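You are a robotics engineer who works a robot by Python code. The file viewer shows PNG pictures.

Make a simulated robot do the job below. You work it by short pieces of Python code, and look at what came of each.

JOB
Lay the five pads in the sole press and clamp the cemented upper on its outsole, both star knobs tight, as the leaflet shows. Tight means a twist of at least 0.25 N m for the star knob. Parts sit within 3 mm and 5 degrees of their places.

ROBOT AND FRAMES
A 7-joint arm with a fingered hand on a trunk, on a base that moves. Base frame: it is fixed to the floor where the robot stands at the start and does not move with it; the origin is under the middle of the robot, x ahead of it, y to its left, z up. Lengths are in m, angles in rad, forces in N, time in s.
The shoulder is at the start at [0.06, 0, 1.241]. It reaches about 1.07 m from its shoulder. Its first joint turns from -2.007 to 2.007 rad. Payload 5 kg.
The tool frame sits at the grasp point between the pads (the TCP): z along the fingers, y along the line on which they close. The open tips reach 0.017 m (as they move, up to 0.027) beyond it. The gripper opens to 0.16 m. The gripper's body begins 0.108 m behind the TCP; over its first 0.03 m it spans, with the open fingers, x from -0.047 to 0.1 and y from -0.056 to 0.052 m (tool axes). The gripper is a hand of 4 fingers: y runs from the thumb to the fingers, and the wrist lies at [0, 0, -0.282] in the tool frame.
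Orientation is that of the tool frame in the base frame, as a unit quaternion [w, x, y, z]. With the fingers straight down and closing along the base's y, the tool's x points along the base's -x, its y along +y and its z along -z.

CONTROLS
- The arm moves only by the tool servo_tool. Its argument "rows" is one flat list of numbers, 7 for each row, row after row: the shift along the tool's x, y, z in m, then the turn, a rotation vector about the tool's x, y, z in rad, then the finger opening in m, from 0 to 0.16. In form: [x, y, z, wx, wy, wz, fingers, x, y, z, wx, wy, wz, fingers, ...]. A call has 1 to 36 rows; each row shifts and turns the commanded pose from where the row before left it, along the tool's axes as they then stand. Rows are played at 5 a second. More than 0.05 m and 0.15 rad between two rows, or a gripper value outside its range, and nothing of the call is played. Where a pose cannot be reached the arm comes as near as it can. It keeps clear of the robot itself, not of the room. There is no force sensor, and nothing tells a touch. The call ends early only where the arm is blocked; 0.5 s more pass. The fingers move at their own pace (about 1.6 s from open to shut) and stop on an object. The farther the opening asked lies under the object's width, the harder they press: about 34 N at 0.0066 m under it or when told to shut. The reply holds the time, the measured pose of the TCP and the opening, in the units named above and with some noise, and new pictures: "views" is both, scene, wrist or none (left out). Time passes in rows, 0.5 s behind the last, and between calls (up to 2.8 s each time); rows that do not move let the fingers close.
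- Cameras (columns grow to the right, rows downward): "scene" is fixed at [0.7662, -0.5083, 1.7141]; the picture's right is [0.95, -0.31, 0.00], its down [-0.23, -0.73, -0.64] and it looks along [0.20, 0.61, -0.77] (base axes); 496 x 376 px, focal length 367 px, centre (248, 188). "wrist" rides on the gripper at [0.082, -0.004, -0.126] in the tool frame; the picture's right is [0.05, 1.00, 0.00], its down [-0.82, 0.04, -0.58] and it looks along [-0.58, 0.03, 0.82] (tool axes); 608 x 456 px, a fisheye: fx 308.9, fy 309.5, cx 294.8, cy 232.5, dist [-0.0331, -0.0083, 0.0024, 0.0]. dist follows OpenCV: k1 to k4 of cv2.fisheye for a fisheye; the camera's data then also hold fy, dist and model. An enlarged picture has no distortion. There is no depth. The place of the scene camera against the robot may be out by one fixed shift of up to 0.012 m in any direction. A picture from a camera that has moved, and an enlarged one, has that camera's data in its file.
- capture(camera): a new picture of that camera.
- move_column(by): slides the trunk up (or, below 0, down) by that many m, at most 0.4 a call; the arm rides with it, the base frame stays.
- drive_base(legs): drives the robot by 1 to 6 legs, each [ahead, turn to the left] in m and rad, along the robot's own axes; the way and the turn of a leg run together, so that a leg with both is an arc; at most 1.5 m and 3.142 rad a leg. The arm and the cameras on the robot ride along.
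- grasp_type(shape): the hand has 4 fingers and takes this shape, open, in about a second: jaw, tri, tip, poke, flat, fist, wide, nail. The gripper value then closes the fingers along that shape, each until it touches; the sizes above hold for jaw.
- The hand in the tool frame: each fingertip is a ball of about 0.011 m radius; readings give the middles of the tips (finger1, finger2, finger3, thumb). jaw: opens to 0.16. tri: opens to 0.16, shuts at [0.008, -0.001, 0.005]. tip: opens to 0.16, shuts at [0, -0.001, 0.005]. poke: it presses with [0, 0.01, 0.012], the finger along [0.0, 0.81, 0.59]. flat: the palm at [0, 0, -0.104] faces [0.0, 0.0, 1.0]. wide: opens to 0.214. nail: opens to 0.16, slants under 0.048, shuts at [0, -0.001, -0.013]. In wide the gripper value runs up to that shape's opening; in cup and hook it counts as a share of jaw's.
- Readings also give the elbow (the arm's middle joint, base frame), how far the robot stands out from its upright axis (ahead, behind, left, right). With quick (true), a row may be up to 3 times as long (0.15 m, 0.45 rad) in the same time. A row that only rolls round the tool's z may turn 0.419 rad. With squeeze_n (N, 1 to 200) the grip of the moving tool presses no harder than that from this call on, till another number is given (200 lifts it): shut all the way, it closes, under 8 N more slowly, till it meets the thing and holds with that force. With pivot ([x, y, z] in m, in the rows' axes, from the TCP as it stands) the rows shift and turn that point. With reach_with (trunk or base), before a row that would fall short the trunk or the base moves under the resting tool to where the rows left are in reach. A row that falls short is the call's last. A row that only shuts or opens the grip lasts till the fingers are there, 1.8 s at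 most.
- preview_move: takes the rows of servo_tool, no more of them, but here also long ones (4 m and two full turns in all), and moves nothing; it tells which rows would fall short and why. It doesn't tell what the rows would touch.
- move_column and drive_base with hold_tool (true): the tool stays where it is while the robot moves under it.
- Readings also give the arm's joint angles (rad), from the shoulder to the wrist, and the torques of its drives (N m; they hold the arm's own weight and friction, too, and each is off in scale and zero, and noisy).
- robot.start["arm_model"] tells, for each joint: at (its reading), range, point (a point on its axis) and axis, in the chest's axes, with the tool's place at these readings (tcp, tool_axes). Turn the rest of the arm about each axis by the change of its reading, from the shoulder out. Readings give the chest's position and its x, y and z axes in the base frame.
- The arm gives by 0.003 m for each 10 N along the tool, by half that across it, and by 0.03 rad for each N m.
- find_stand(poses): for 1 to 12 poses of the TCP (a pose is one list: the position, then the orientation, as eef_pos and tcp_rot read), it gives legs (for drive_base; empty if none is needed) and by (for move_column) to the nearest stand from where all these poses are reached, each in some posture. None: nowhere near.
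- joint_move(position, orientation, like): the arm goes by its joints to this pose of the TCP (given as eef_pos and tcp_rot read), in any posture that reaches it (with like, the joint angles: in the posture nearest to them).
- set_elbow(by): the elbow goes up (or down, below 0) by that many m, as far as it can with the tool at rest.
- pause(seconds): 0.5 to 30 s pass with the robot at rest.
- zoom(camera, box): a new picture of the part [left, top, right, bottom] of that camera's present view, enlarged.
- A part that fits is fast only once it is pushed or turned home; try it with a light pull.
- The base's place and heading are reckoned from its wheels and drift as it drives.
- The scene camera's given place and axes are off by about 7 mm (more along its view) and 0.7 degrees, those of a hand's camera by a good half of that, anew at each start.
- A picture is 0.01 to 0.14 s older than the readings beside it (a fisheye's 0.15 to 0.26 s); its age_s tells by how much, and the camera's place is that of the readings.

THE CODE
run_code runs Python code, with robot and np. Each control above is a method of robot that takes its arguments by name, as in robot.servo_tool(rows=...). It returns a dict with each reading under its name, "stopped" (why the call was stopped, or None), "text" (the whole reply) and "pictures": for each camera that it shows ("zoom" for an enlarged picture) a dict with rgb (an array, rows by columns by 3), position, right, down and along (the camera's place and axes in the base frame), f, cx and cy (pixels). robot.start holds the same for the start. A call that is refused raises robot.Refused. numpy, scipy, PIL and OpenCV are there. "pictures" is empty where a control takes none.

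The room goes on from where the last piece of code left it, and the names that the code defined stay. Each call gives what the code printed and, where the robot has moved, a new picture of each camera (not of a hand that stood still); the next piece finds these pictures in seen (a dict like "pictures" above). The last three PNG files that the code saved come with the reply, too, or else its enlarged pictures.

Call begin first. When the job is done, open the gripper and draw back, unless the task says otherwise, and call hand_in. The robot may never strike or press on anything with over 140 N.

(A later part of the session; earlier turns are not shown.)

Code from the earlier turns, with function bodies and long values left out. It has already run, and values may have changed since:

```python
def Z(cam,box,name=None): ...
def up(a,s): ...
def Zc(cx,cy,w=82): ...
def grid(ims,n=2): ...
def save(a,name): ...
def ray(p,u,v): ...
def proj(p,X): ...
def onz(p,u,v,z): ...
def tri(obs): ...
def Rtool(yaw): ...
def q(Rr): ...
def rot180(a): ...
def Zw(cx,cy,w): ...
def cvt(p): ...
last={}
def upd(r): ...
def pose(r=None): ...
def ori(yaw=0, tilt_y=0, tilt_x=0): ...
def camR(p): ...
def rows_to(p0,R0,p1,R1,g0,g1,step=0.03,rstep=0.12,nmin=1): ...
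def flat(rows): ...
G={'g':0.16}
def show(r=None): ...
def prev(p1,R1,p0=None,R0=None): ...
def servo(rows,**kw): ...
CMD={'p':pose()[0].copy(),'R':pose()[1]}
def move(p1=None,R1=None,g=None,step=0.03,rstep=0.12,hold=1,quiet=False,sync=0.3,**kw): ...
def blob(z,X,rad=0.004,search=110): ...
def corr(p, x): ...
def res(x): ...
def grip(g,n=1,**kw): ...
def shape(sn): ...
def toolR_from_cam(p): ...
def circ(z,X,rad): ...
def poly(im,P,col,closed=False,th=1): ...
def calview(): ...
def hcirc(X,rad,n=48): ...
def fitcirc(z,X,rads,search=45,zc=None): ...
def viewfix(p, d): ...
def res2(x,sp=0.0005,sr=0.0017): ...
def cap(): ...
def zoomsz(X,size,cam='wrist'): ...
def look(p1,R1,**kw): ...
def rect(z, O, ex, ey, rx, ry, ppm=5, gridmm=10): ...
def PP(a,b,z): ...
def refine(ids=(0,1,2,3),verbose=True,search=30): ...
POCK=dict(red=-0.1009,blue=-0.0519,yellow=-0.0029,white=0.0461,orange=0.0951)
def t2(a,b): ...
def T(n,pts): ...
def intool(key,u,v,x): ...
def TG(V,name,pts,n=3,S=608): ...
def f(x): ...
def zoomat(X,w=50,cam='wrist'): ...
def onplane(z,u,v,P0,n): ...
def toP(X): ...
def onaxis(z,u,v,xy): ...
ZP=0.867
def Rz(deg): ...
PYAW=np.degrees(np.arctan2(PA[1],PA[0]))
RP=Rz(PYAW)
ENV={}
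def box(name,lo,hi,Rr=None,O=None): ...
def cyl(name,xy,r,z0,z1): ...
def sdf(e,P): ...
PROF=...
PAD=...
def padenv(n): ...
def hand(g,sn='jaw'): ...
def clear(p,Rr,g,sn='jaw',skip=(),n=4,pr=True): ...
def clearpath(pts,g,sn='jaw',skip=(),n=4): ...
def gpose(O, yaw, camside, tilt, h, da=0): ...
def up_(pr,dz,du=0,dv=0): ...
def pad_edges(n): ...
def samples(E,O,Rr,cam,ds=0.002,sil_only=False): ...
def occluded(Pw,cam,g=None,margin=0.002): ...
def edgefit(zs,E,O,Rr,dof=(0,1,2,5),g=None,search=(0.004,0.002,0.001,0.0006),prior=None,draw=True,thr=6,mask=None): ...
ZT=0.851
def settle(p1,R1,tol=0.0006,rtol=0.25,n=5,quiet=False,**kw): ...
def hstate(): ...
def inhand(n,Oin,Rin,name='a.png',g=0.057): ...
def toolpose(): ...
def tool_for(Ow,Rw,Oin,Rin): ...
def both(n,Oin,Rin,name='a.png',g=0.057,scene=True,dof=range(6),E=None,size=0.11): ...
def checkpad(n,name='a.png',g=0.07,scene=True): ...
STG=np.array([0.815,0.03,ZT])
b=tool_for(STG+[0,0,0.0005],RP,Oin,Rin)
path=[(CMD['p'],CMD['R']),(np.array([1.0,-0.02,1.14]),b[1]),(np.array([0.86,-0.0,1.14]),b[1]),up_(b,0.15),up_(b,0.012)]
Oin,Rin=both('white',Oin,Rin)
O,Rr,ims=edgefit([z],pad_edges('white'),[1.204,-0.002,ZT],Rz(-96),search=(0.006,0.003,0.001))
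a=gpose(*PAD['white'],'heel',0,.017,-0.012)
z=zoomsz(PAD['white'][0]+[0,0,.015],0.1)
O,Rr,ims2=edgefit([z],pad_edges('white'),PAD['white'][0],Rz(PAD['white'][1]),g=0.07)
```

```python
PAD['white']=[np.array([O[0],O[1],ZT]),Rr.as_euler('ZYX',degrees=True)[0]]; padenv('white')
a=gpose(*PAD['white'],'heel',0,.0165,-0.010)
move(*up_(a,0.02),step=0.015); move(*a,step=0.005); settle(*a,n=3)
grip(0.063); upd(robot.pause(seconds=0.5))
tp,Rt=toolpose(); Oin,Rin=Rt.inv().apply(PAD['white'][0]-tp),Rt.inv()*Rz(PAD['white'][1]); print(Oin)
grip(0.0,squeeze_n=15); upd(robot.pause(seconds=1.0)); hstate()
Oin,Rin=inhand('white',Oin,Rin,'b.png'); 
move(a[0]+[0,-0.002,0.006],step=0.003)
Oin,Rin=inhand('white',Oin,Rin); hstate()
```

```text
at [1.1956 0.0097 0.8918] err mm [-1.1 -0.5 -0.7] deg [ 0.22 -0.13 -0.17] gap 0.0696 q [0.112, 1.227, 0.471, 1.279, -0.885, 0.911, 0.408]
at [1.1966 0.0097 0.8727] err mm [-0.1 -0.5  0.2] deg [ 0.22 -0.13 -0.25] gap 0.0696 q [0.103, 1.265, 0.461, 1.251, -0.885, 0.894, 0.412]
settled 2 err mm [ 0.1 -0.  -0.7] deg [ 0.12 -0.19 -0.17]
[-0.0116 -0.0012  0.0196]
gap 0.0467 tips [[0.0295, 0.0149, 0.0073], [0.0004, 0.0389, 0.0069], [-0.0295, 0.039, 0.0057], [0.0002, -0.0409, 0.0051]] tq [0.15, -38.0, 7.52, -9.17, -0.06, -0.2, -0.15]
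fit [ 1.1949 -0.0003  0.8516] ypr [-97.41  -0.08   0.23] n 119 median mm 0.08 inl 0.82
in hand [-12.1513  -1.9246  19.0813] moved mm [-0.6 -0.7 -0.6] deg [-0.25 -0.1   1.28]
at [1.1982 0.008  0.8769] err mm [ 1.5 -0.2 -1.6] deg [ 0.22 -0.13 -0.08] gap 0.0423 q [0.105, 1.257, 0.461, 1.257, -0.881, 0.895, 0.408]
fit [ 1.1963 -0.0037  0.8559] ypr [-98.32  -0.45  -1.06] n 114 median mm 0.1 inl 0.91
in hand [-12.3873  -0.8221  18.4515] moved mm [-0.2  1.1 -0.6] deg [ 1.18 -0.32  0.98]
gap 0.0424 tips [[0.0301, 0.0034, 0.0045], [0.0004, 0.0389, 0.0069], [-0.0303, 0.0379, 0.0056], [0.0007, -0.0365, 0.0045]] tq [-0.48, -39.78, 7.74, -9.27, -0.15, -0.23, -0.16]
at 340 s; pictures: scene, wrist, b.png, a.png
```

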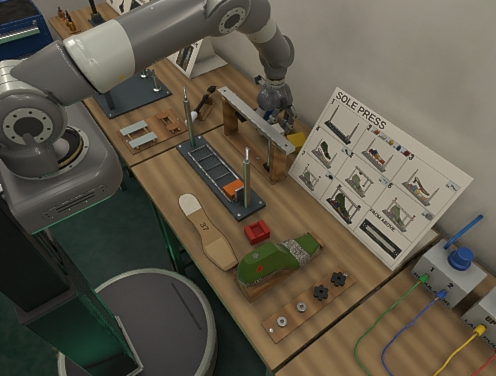

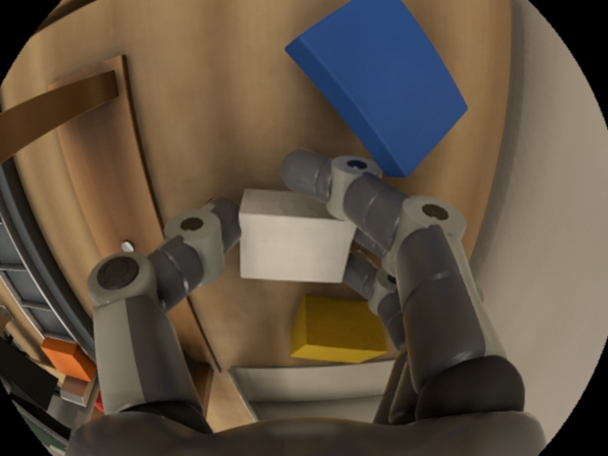

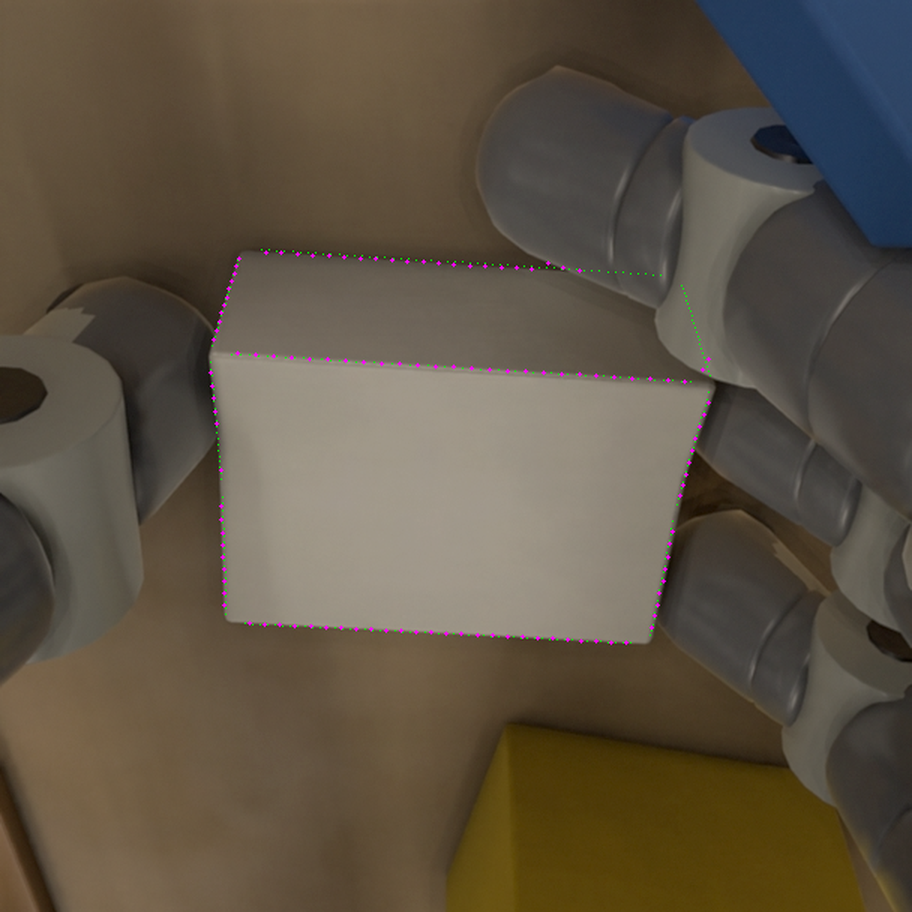

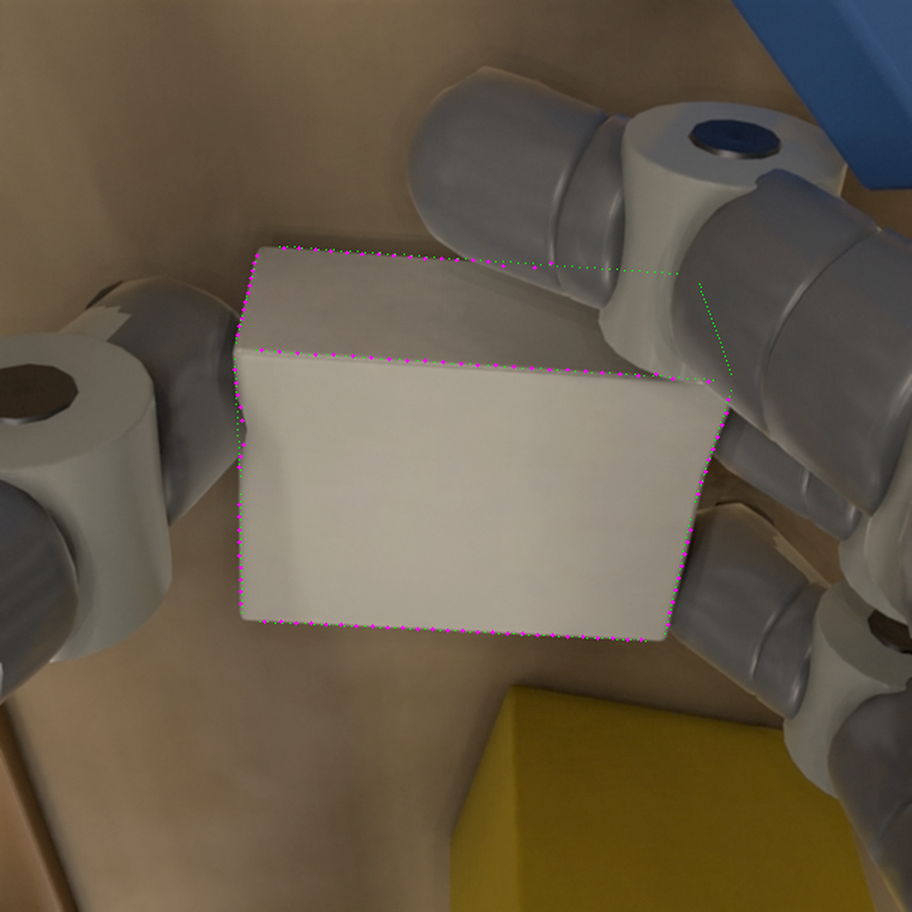

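```python
del ENV['white']
move(*up_(a,0.02,0.008,-0.008),step=0.005)
Oin,Rin=inhand('white',Oin,Rin,None); hstate()
assert abs(last['fingertips'][1][1]-0.038)<0.006
move(*up_(a,0.08,0.010,-0.008),step=0.015)
Oin,Rin=inhand('white',Oin,Rin,None); hstate()
def held(): 
    f=last['fingertips']; assert f[1][1]-f[3][1]>0.068,('lost',f)
held()
move(*up_(a,0.25,0.010,-0.008),step=0.02); held()
b=tool_for(PP(POCK['white'],0,ZP+0.014),RP,Oin,Rin)
path=[(CMD['p'],CMD['R']),(np.array([0.94,-0.06,1.12]),b[1]),up_(b,0.1),b]
clearpath(path,0.056)
for pp in path[1:]: move(*pp,step=0.02); held()
settle(*b,n=3)
Oin,Rin=both('white',Oin,Rin); hstate()
```

```text
at [1.2053 0.0031 0.8929] err mm [0.6 0.9 0.4] deg [ 0.22 -0.13 -0.08] gap 0.0424 q [0.113, 1.239, 0.466, 1.243, -0.874, 0.93, 0.372]
fit [ 1.2041 -0.0079  0.8731] ypr [-98.36  -0.47  -1.1 ] n 114 median mm 0.1 inl 0.89
in hand [-12.3493  -0.8217  18.329 ] moved mm [ 0.   0.  -0.1] deg [ 0.06 -0.03  0.08]
gap 0.0424 tips [[0.0301, 0.0034, 0.0045], [0.0004, 0.0389, 0.0069], [-0.0303, 0.0379, 0.0056], [0.0007, -0.0365, 0.0045]] tq [0.06, -38.82, 7.71, -9.4, -0.16, -0.29, -0.14]
at [1.2069 0.0032 0.9523] err mm [ 0.2  1.  -0.2] deg [-0.16  0.03 -0.17] gap 0.0424 q [0.133, 1.129, 0.496, 1.288, -0.871, 1.019, 0.337]
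fit [ 1.2068 -0.0093  0.9331] ypr [-98.22  -0.78  -1.17] n 113 median mm 0.09 inl 0.88
in hand [-12.3506  -0.7905  18.3916] moved mm [-0.   0.   0.1] deg [-0.02  0.01  0.02]
gap 0.0424 tips [[0.0301, 0.0034, 0.0045], [0.0004, 0.0389, 0.0069], [-0.0303, 0.0379, 0.0056], [0.0007, -0.0365, 0.0045]] tq [-0.09, -38.99, 7.73, -10.04, -0.21, -0.27, -0.14]
at [1.2064 0.0013 1.1239] err mm [-0.3 -0.9  1.4] deg [-0.16  0.03 -0.17] gap 0.0414 q [0.173, 0.873, 0.559, 1.307, -0.836, 1.29, 0.185]
[(4.8, 'orange', 'f3tip'), (6.8, 'rail-', 'thtip'), (7.4, 'rail+', 'f3tip'), (15.3, 'plate', 'thtip')]
at [ 0.9386 -0.0602  1.1188] err mm [-1.4 -0.2 -1.2] deg [0.31 0.17 0.26] gap 0.0413 q [0.634, 0.312, 0.798, 2.299, -0.546, 0.731, 0.197]
at [ 0.9384 -0.082   0.9994] err mm [ 0.6  0.8 -0.2] deg [0.21 0.1  0.26] gap 0.0413 q [0.396, 0.586, 0.469, 2.311, -0.824, 0.419, 0.539]
at [ 0.9365 -0.0815  0.8975] err mm [-1.3  1.4 -2.1] deg [ 0.01 -0.19  0.19] gap 0.0413 q [0.079, 0.82, 0.126, 2.243, -0.915, 0.113, 0.82]
settled 2 err mm [ 0.3 -0.   0.4] deg [ 0.1  -0.12  0.1 ]
fit [ 0.9393 -0.094   0.8787] ypr [-90.8    0.29   1.03] n 253 median mm 0.29 inl 0.5
in hand [-12.5648   0.5319  18.9676] moved mm [-0.2  1.3  0.6] deg [-1.04  0.08  0.5 ]
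press frame mm [ 45.1594   1.6224 878.6739] ypr [-0.44  0.29  1.03]
gap 0.0413 tips [[0.0301, 0.0034, 0.0045], [0.0004, 0.0389, 0.0069], [-0.0303, 0.0379, 0.0056], [0.0007, -0.0365, 0.0045]] tq [-0.23, -26.82, 1.5, -3.59, -0.07, -0.3, -0.18]
at 355 s; pictures: scene, wrist, a.png
```

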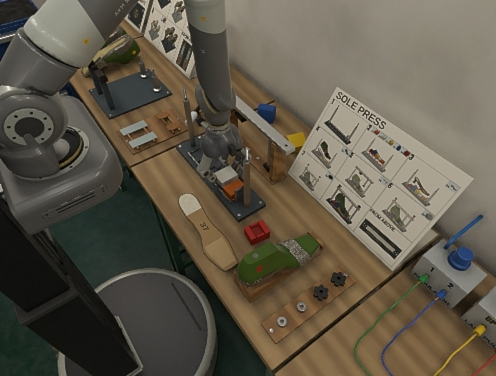

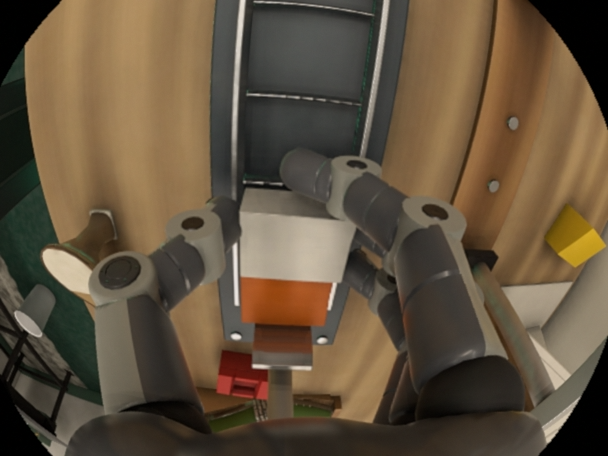

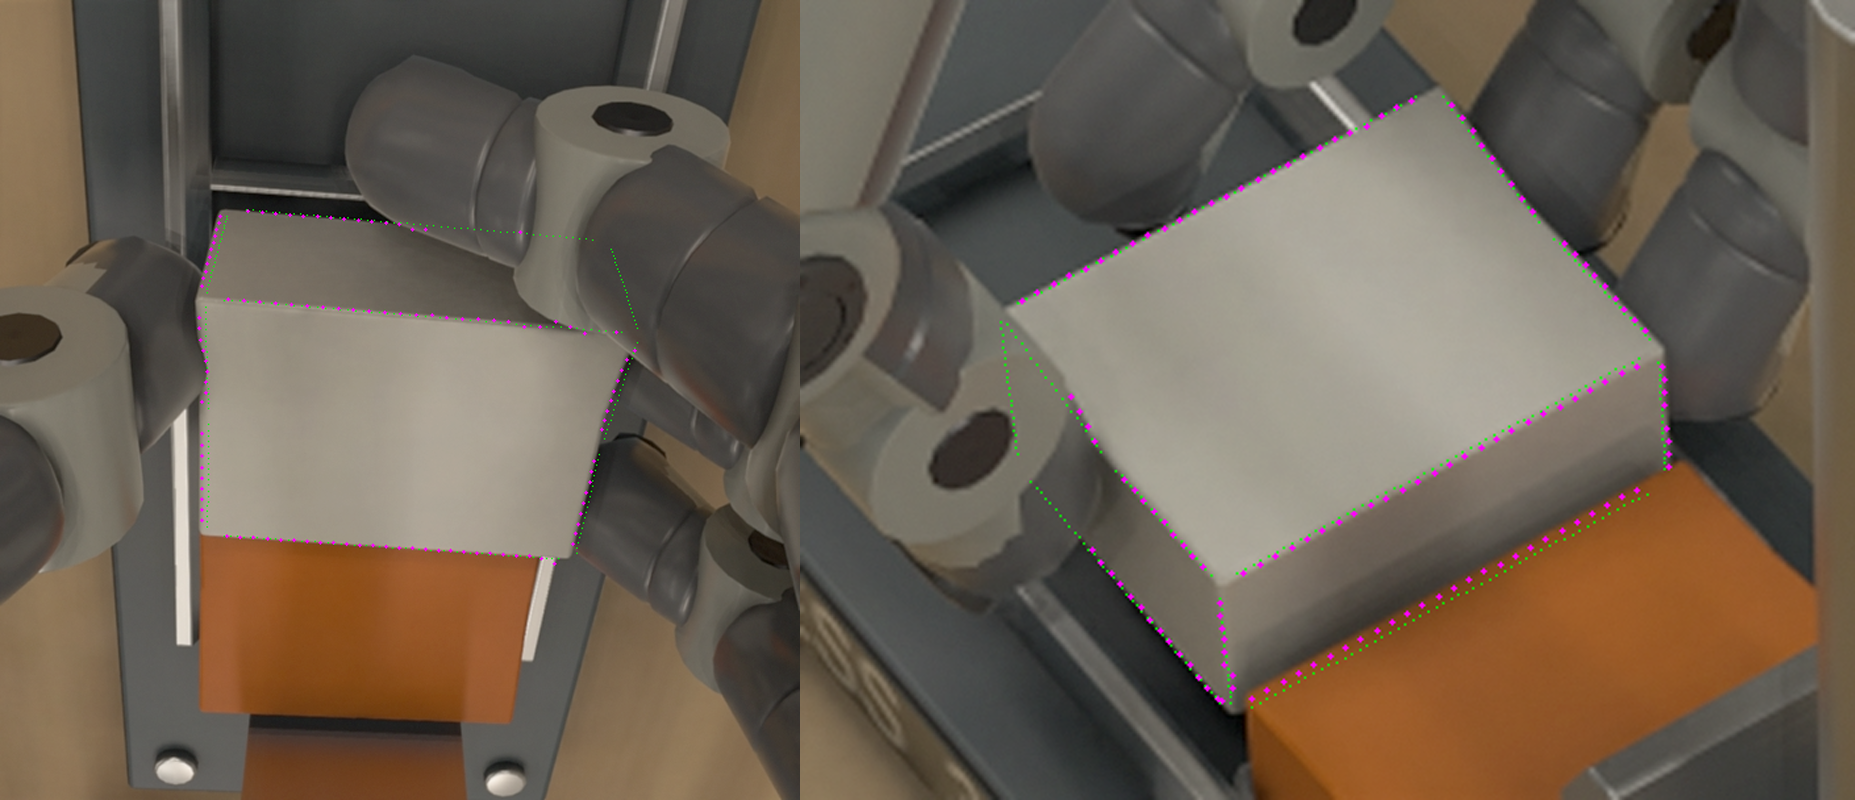

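```python
p0=pose()[0]
tgt=p0+[-0.0012,-0.0008,-0.0065]
move(p0+[-0.0012,-0.0008,-0.001],sync=0); move(tgt,step=0.002,sync=0,hold=2)
Oin,Rin=both('white',Oin,Rin,'b.png'); hstate()
grip(0.066,squeeze_n=15); upd(robot.pause(seconds=1.0)); hstate()
move(CMD['p']+[0,0,0.03],step=0.01)
checkpad('white')
```

```text
at [ 0.9382 -0.0832  0.8998] err mm [1.2 0.6 0.7] deg [ 0.1  -0.12  0.1 ] gap 0.0413 q [0.091, 0.815, 0.131, 2.244, -0.915, 0.12, 0.812]
at [ 0.9369 -0.0833  0.8947] err mm [-0.1  0.5  1.1] deg [ 0.1  -0.12  0.1 ] gap 0.0413 q [0.077, 0.827, 0.117, 2.239, -0.913, 0.105, 0.819]
fit [ 0.9386 -0.0952  0.8734] ypr [-90.57   0.26   0.84] n 230 median mm 0.2 inl 0.69
in hand [-12.7798   0.14    19.3035] moved mm [-0.2 -0.4  0.3] deg [ 0.08 -0.03 -0.18]
press frame mm [ 46.353    0.9303 873.3832] ypr [-0.2   0.26  0.84]
gap 0.0413 tips [[0.0301, 0.0034, 0.0045], [0.0004, 0.0389, 0.0069], [-0.0303, 0.0379, 0.0056], [0.0007, -0.0365, 0.0045]] tq [-0.2, -26.63, 1.39, -3.8, -0.14, -0.3, -0.16]
gap 0.0661 tips [[0.0303, 0.043, 0.0058], [-0.0001, 0.0437, 0.0071], [-0.0298, 0.0432, 0.0062], [0.0002, -0.0461, 0.0039]] tq [-0.22, -26.5, 1.44, -3.63, -0.14, -0.3, -0.18]
at [ 0.9378 -0.0847  0.9256] err mm [ 0.8 -1.   2. ] deg [ 0.01 -0.19  0.09] gap 0.0661 q [0.183, 0.75, 0.227, 2.272, -0.955, 0.206, 0.785]
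fit [ 0.9382 -0.095   0.8663] ypr [-89.91  -0.65   0.39] n 191 median mm 0.18 inl 0.62
white off mm [ 0.05  0.47 -0.66] ypr [ 0.46 -0.65  0.39]
at 361 s; pictures: scene, wrist, b.png, a.png
```

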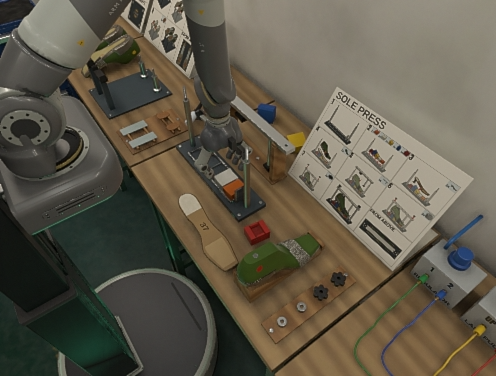

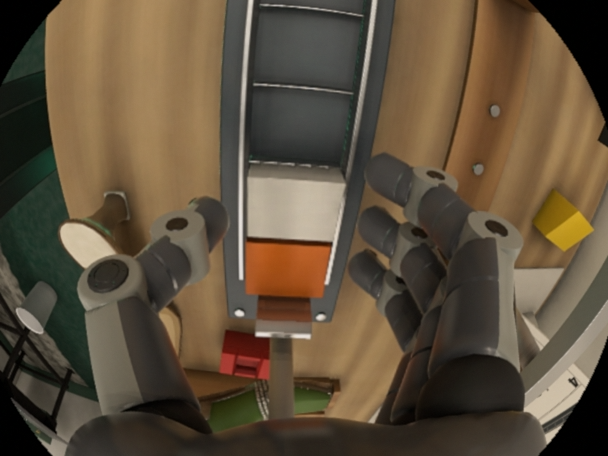

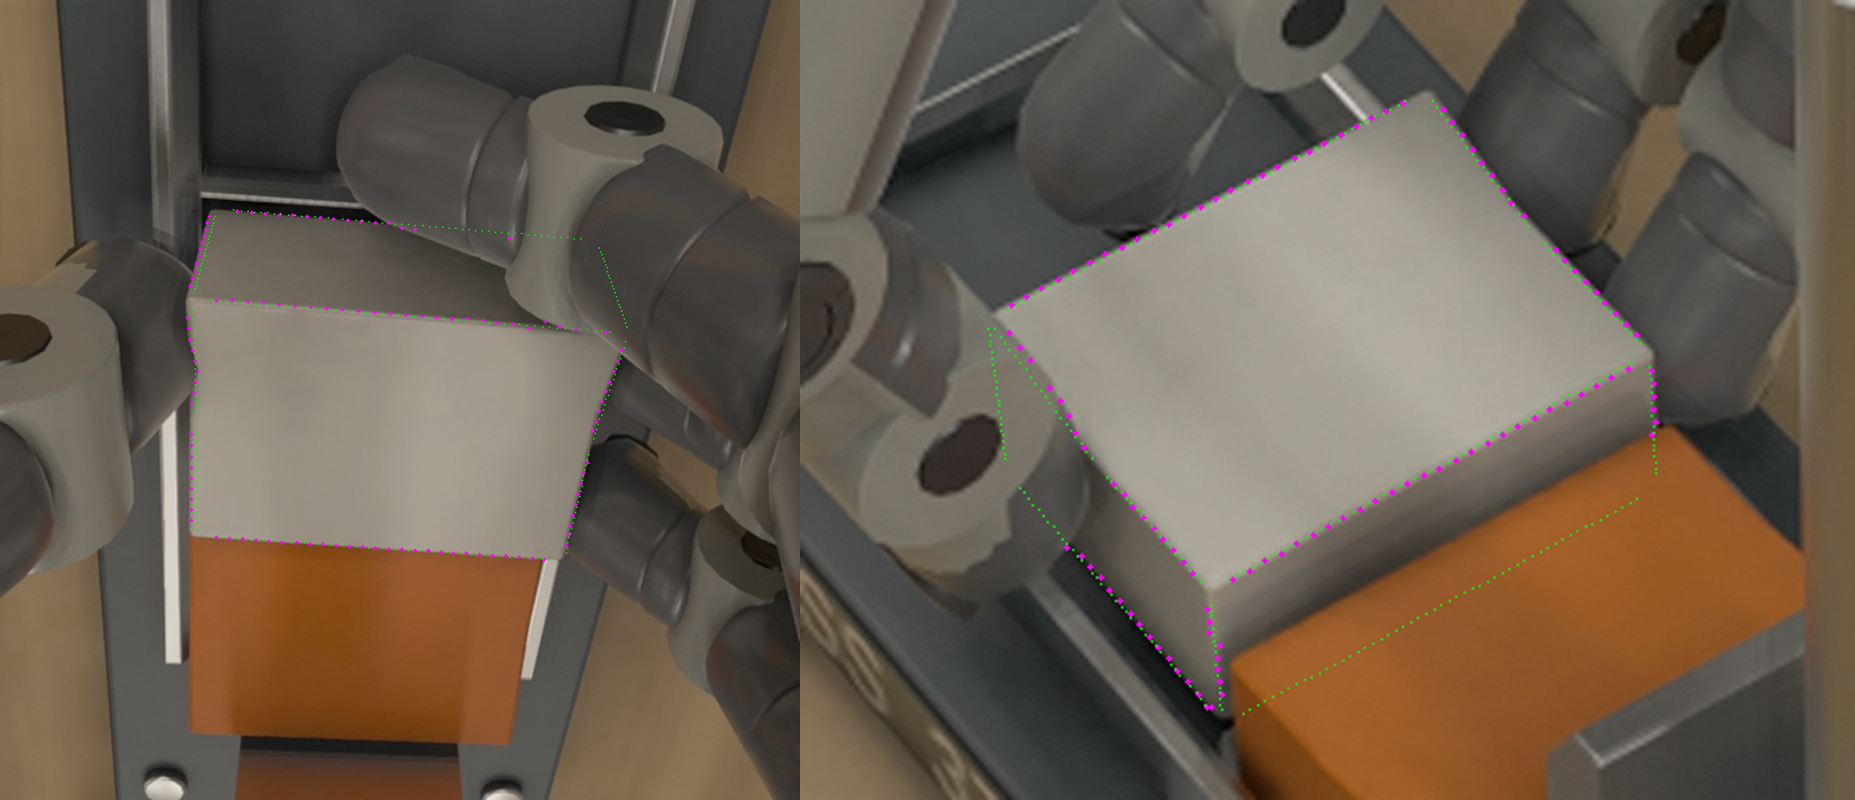

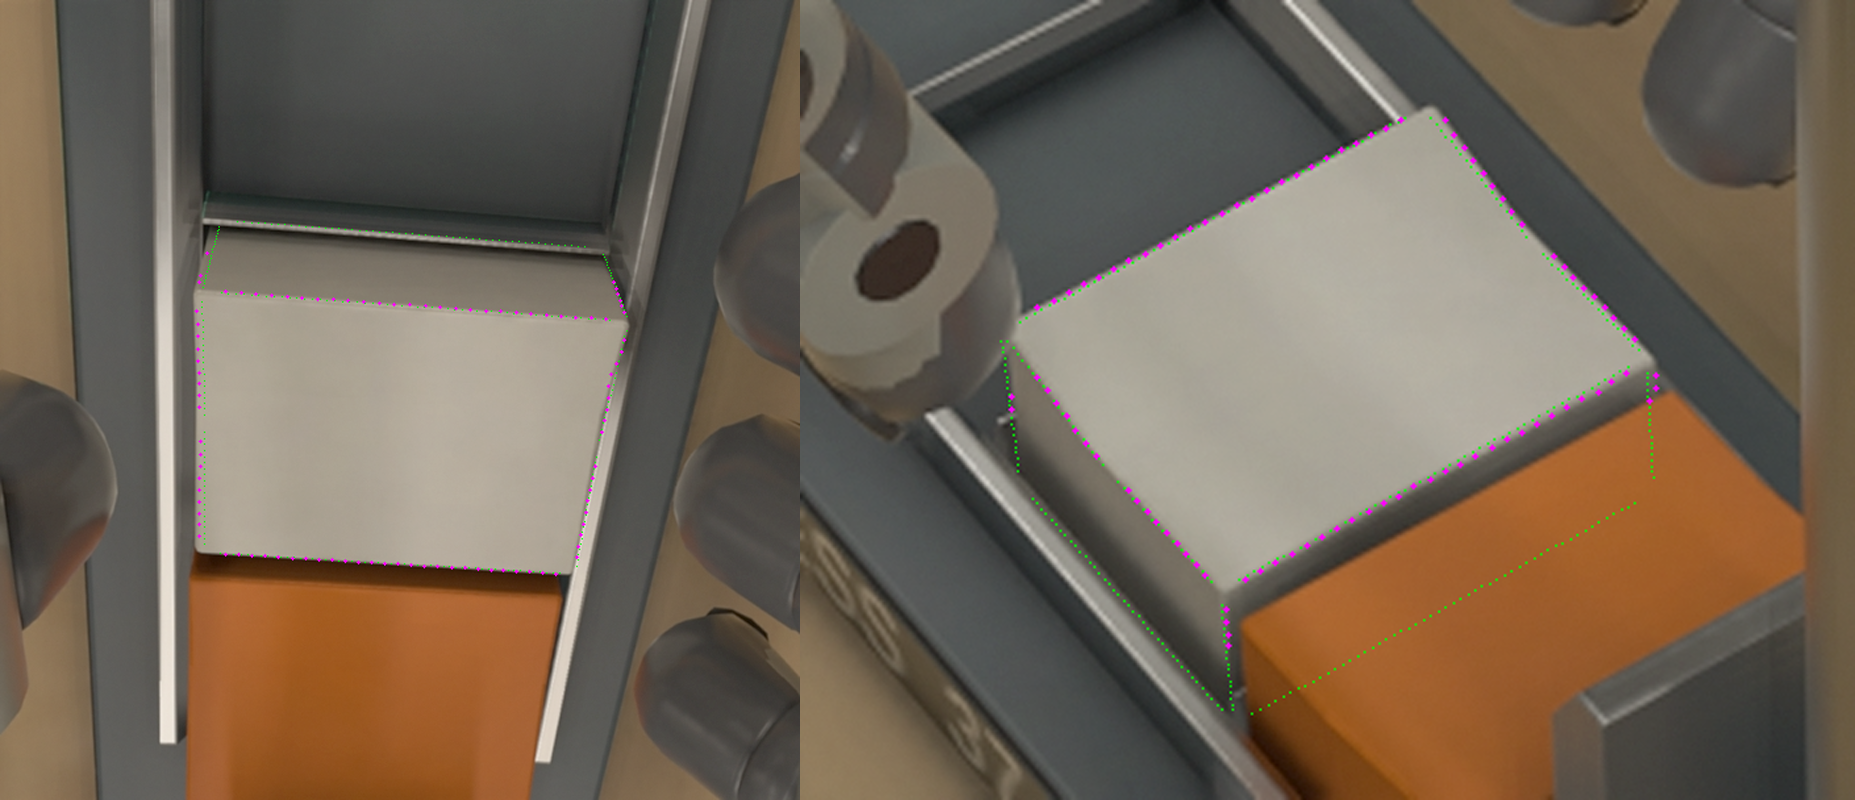

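```python
PAD['white']=[PP(POCK['white'],0,ZP),PYAW]; padenv('white')
def fitpad(n,g=0.07,name='a.png'):
    z=zoomsz(PAD[n][0]+[0,0,max(h for a,h in PROF[n])/2],0.11)
    O,Rr,ims=edgefit([z],pad_edges(n),PAD[n][0],Rz(PAD[n][1]),g=g)
    PAD[n]=[np.array([O[0],O[1],ZT]),Rr.as_euler('ZYX',degrees=True)[0]]; padenv(n)
    if name: save(ims[0],name)
def go(path,g=None,step=0.025,chk=None,skip=(),minc=3,cg=None):
    o=clearpath([(CMD['p'],CMD['R'])]+path,cg or (G['g'] if g is None else g),last['shape'],skip=skip)
    assert o[0][0]>minc,'too close'
    for pp in path:
        move(*pp,g=g,step=step)
        if chk: chk()
PAD['yellow'][0][2]=ZT
a=gpose(*PAD['yellow'],'heel',0,.022,-0.011)
clear(*a,0.07,skip=['yellow'])
go([(np.array([0.938,-0.07,1.12]),CMD['R']),(np.array([1.1,-0.05,1.12]),a[1]),up_(a,0.24,0,0.01),up_(a,0.07)],g=0.07)
upd(robot.pause(seconds=0.5)); cap(); fitpad('yellow',name='b.png')
def pick(n,cs,tilt,h,da,force=15,lift=0.008):
    a=gpose(*PAD[n],cs,tilt,h,da)
    move(*up_(a,0.03),step=0.015); settle(*up_(a,0.03),n=2); move(*a,step=0.008); settle(*a,n=3)
    grip(0.063); upd(robot.pause(seconds=0.5))
    tp,Rt=toolpose(); Oin,Rin=Rt.inv().apply(PAD[n][0]-tp),Rt.inv()*Rz(PAD[n][1])
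    grip(0.0,squeeze_n=force); upd(robot.pause(seconds=2.5)); hstate()
    move(a[0]+[0,0,lift],step=0.003)
    Oin,Rin=inhand(n,Oin,Rin); hstate(); del ENV[n]
    return a,Oin,Rin
a,Oin,Rin=pick('yellow','heel',0,.022,-0.011)
```

```text
[(9.0, 'table', 'f1tip'), (20.8, 'leaflet', 'box'), (22.4, 'wall', 'f1'), (37.2, 'leafbase', 'f3tip')]
[(20.2, 'white', 'thtip'), (20.8, 'orange', 'f3tip'), (22.4, 'wall', 'f1'), (28.7, 'leaflet', 'box')]
at [ 0.938  -0.0699  1.1201] err mm [0.  0.1 0.1] deg [-0.06 -0.04  0.23] gap 0.069 q [0.679, 0.312, 0.817, 2.304, -0.557, 0.731, 0.182]
at [ 1.1001 -0.047   1.1204] err mm [0.1 3.  0.4] deg [-0.11  0.2   0.07] gap 0.069 q [0.36, 0.637, 0.602, 1.758, -0.73, 1.042, 0.45]
at [ 1.2234 -0.0747  1.1185] err mm [-0.9 -1.4  0.5] deg [-0.11  0.2   0.07] gap 0.069 q [0.262, 0.904, 0.531, 1.251, -0.827, 1.307, 0.229]
at [ 1.225  -0.0848  0.9485] err mm [ 0.7 -1.5  0.5] deg [-0.11  0.2   0.07] gap 0.069 q [0.237, 1.159, 0.469, 1.225, -0.843, 1.038, 0.354]
fit [ 1.2213 -0.0927  0.8511] ypr [-107.12    0.      0.  ] n 160 median mm 0.09 inl 0.82
at [ 1.2264 -0.0811  0.9081] err mm [1.8 1.1 0.1] deg [ 0.   -0.26  0.1 ] gap 0.069 q [0.22, 1.229, 0.449, 1.197, -0.84, 0.974, 0.384]
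settled 1 err mm [ 1.2 -0.3 -0.8] deg [ 0.31  0.16 -0.23]
at [ 1.2254 -0.0832  0.879 ] err mm [ 0.8 -1.   1. ] deg [ 0.31  0.16 -0.23] gap 0.069 q [0.22, 1.29, 0.452, 1.15, -0.853, 0.967, 0.387]
settled 2 err mm [-0.1  1.1 -1.4] deg [-0.    0.26 -0.23]
gap 0.044 tips [[0.0295, 0.0025, 0.0035], [0.0009, 0.0393, 0.0064], [-0.0299, 0.0388, 0.0057], [-0.0001, -0.037, 0.0028]] tq [0.25, -40.68, 6.7, -9.74, -0.22, -0.31, -0.15]
at [ 1.2254 -0.0833  0.8846] err mm [ 0.9 -1.1 -1.4] deg [-0.11  0.2  -0.23] gap 0.0435 q [0.218, 1.274, 0.447, 1.164, -0.853, 0.972, 0.387]
fit [ 1.2231 -0.0945  0.8583] ypr [-108.8    -0.04   -0.96] n 131 median mm 0.01 inl 0.9
in hand [-12.3302  -0.5368  23.5581] moved mm [-0.7  0.5 -0.2] deg [ 0.93 -0.02  1.71]
gap 0.0435 tips [[0.0295, 0.0025, 0.0035], [0.0009, 0.0393, 0.0064], [-0.0299, 0.0388, 0.0057], [-0.0001, -0.037, 0.0028]] tq [-0.15, -39.88, 7.18, -10.35, -0.15, -0.26, -0.17]
at 382 s; pictures: scene, wrist, b.png, a.png
```

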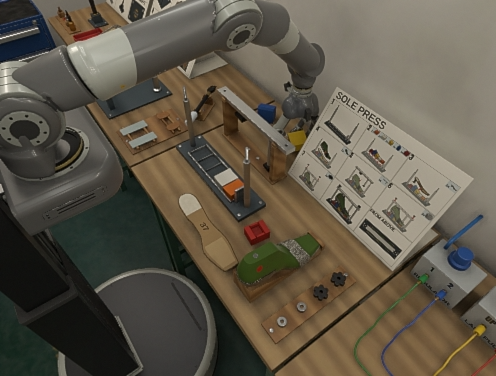

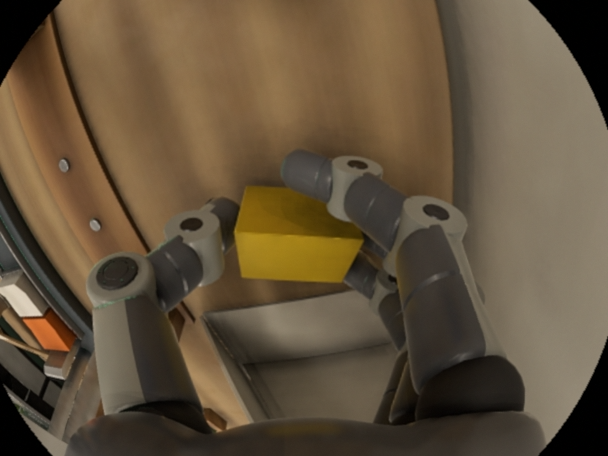

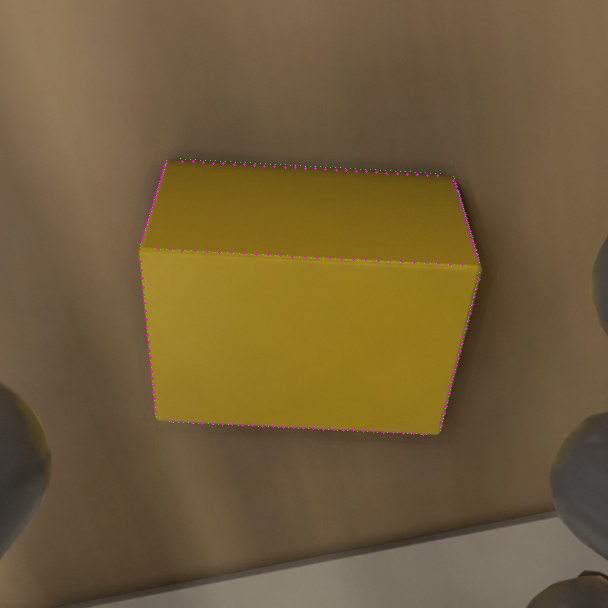

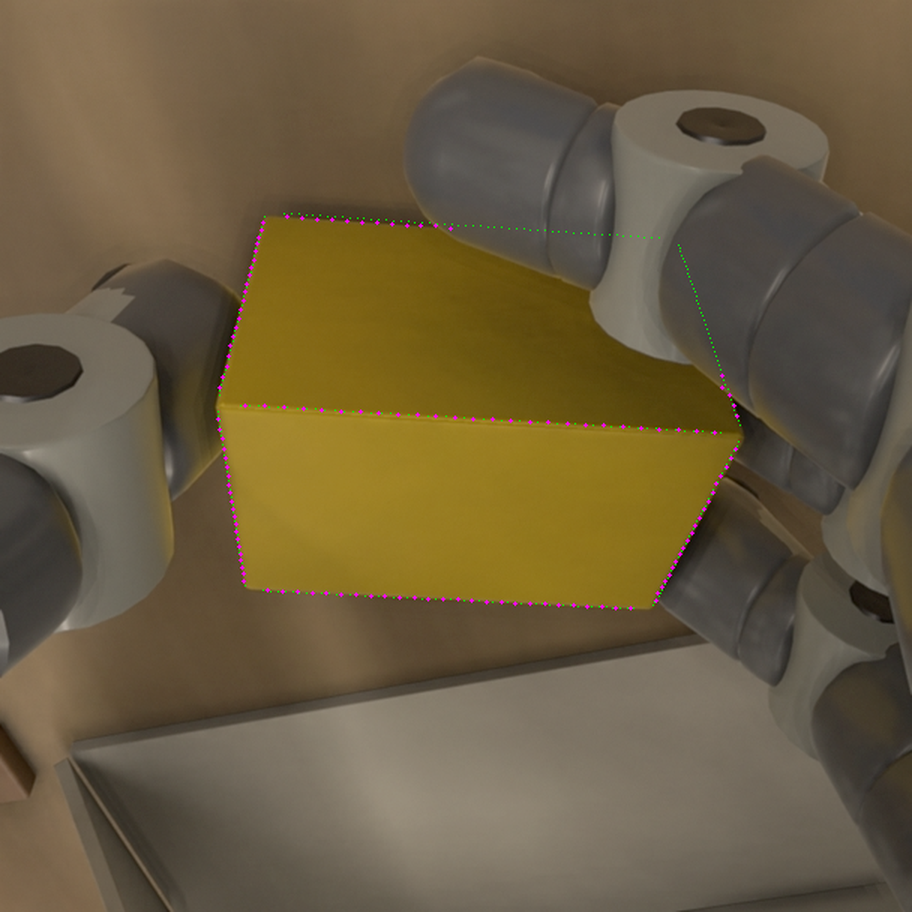

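```python
b=tool_for(PP(POCK['yellow'],0,ZP+0.014),RP,Oin,Rin)
go([up_(a,0.05,0,0.005),up_(a,0.25,0,0.015),(np.array([0.94,-0.045,1.13]),b[1]),up_(b,0.1),b],step=0.02,chk=held,cg=0.056,minc=1)
settle(*b,n=3)
Oin,Rin=both('yellow',Oin,Rin); hstate()
```

```text
[(5.5, 'white', 'f3tip'), (12.0, 'rail-', 'thtip'), (12.1, 'rail+', 'f1tip'), (16.5, 'table', 'f1tip')]
at [ 1.2224 -0.0765  0.9272] err mm [-2.2  0.7 -0.8] deg [-0.11  0.2  -0.23] gap 0.0435 q [0.22, 1.189, 0.456, 1.216, -0.836, 1.009, 0.379]
at [ 1.2253 -0.0664  1.128 ] err mm [ 0.7  0.8 -0. ] deg [-0.11  0.2  -0.23] gap 0.0434 q [0.25, 0.895, 0.538, 1.237, -0.833, 1.333, 0.236]
at [ 0.9391 -0.0444  1.1278] err mm [-0.9  0.6 -2.2] deg [-0.19  0.27 -0.07] gap 0.0426 q [0.59, 0.304, 0.805, 2.274, -0.56, 0.787, 0.239]
at [ 0.9383 -0.0345  1.0048] err mm [ 0.2 -0.9  0.2] deg [0.1  0.06 0.34] gap 0.0426 q [0.284, 0.586, 0.499, 2.297, -0.857, 0.466, 0.684]
at [ 0.938  -0.0347  0.9048] err mm [-0.1 -1.1  0.2] deg [0.04 0.16 0.34] gap 0.0426 q [0.012, 0.813, 0.192, 2.222, -0.977, 0.201, 0.958]
settled 2 err mm [-0.1 -0.   1.4] deg [ 0.29  0.2  -0.14]
fit [ 0.9394 -0.0463  0.8789] ypr [-91.32   0.07   0.46] n 272 median mm 0.09 inl 0.75
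in hand [-12.9646  -0.5074  24.5337] moved mm [-0.6  0.   1. ] deg [-0.68 -0.26  0.81]
press frame mm [ -2.5243   1.3766 878.9265] ypr [-0.95  0.07  0.46]
gap 0.0426 tips [[0.0295, 0.0025, 0.0035], [0.0009, 0.0393, 0.0064], [-0.0299, 0.0388, 0.0057], [0.0003, -0.0368, 0.0036]] tq [-0.13, -27.3, 2.5, -4.06, -0.12, -0.21, -0.16]
at 396 s; pictures: scene, wrist, a.png
```

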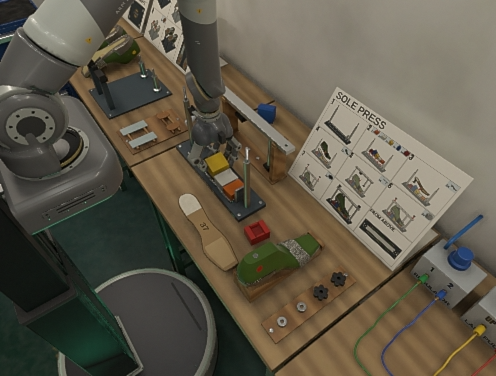

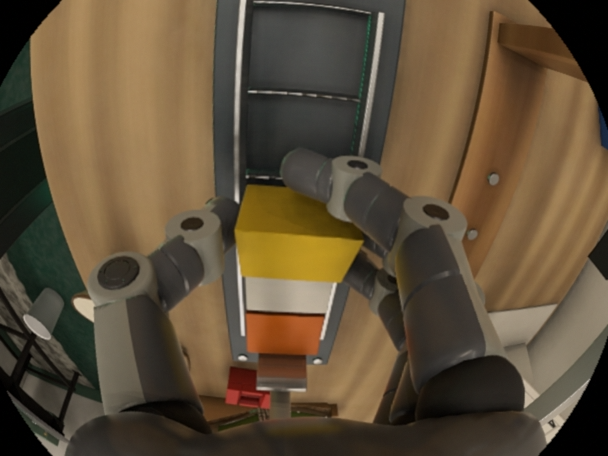

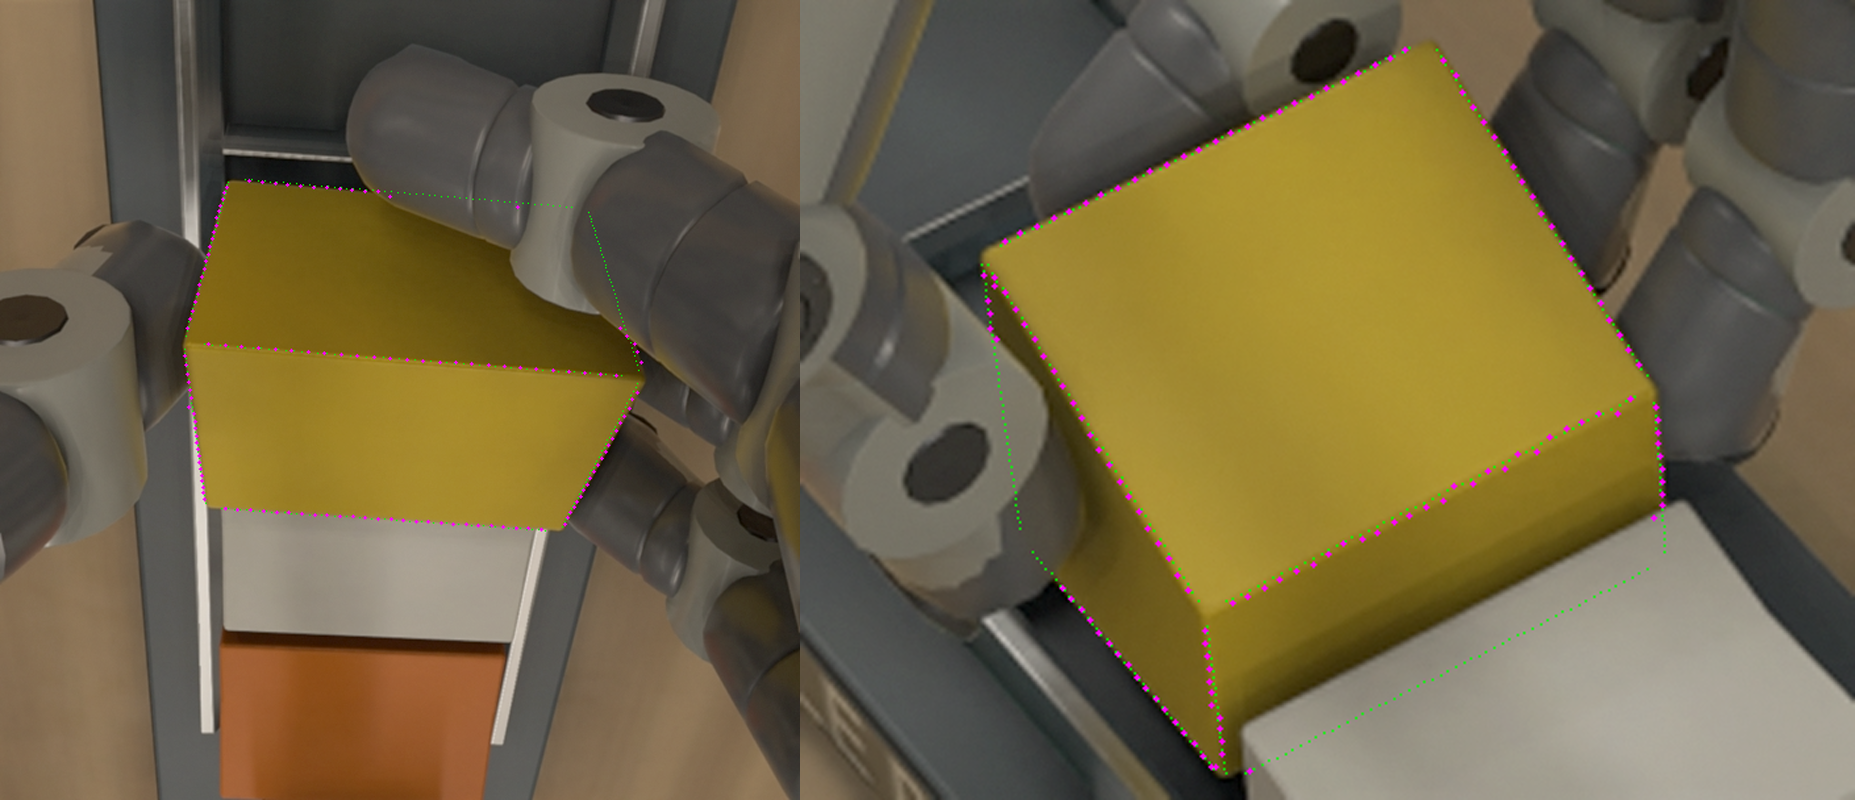

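```python
def relmove(Oin,Rin,Ow,Rw,**kw):
    # shift the command by the gap between the thing's present and wanted pose
    tp,Rt=toolpose(); p1,R1=tool_for(Ow,Rw,Oin,Rin)
    return move(CMD['p']+(p1-tp),(R1*Rt.inv())*CMD['R'],sync=0,**kw)
def place(n,Oin,Rin,dz=0.001,scene=True,gopen=0.066):
    relmove(Oin,Rin,PP(POCK[n],0,ZP+0.010),RP,hold=2)
    relmove(Oin,Rin,PP(POCK[n],0,ZP+0.005),RP,step=0.002,hold=2)
    move(CMD['p']+[0,0,dz-0.005],step=0.002,sync=0,hold=2)
    both(n,Oin,Rin,'b.png',scene=scene); hstate()
    grip(gopen); upd(robot.pause(seconds=1.0)); hstate()
    move(CMD['p']+[0,0,0.035],step=0.01)
    checkpad(n,scene=scene); PAD[n]=[PP(POCK[n],0,ZP),PYAW]; padenv(n)
place('yellow',Oin,Rin,0.0015)
```

```text
at [ 0.9354 -0.0341  0.9043] err mm [-1.2 -0.9  1.7] deg [ 0.18  0.34 -0.2 ] gap 0.0426 q [0.058, 0.824, 0.239, 2.22, -1.056, 0.236, 0.991]
at [ 0.9359 -0.034   0.8994] err mm [-1.4 -0.3  0.7] deg [ 0.17  0.4  -0.21] gap 0.0426 q [0.045, 0.833, 0.227, 2.217, -1.058, 0.223, 1.004]
at [ 0.9368 -0.0337  0.8955] err mm [-0.5 -0.1  0.3] deg [ 0.17  0.4  -0.21] gap 0.0426 q [0.037, 0.843, 0.216, 2.21, -1.059, 0.215, 1.011]
fit [ 0.9377 -0.0456  0.8688] ypr [-90.52  -0.07  -0.36] n 265 median mm 0.11 inl 0.72
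in hand [-13.1865  -0.6319  24.7841] moved mm [-0.2 -0.1  0.3] deg [ 0.2  -0.03  0.12]
press frame mm [ -3.2126  -0.3569 868.8137] ypr [-0.15 -0.07 -0.36]
gap 0.0426 tips [[0.0295, 0.0025, 0.0035], [0.0009, 0.0393, 0.0064], [-0.0299, 0.0388, 0.0057], [0.0003, -0.0368, 0.0036]] tq [-0.11, -27.8, 3.07, -4.09, -0.19, -0.17, -0.13]
gap 0.0661 tips [[0.0301, 0.0433, 0.0074], [0.0006, 0.0448, 0.007], [-0.0301, 0.0437, 0.0058], [0.0, -0.0458, 0.004]] tq [-0.01, -26.68, 2.77, -3.96, -0.07, -0.26, -0.09]
at [ 0.9371 -0.0355  0.9311] err mm [-0.2 -1.9  0.9] deg [ 0.17  0.4  -0.21] gap 0.0661 q [0.131, 0.761, 0.318, 2.244, -1.014, 0.309, 0.902]
fit [ 0.9377 -0.0466  0.8668] ypr [-91.15  -0.36   0.02] n 230 median mm 0.2 inl 0.57
yellow off mm [ 0.64 -0.31 -0.23] ypr [-0.78 -0.36  0.02]
at 403 s; pictures: scene, wrist, b.png, a.png
```

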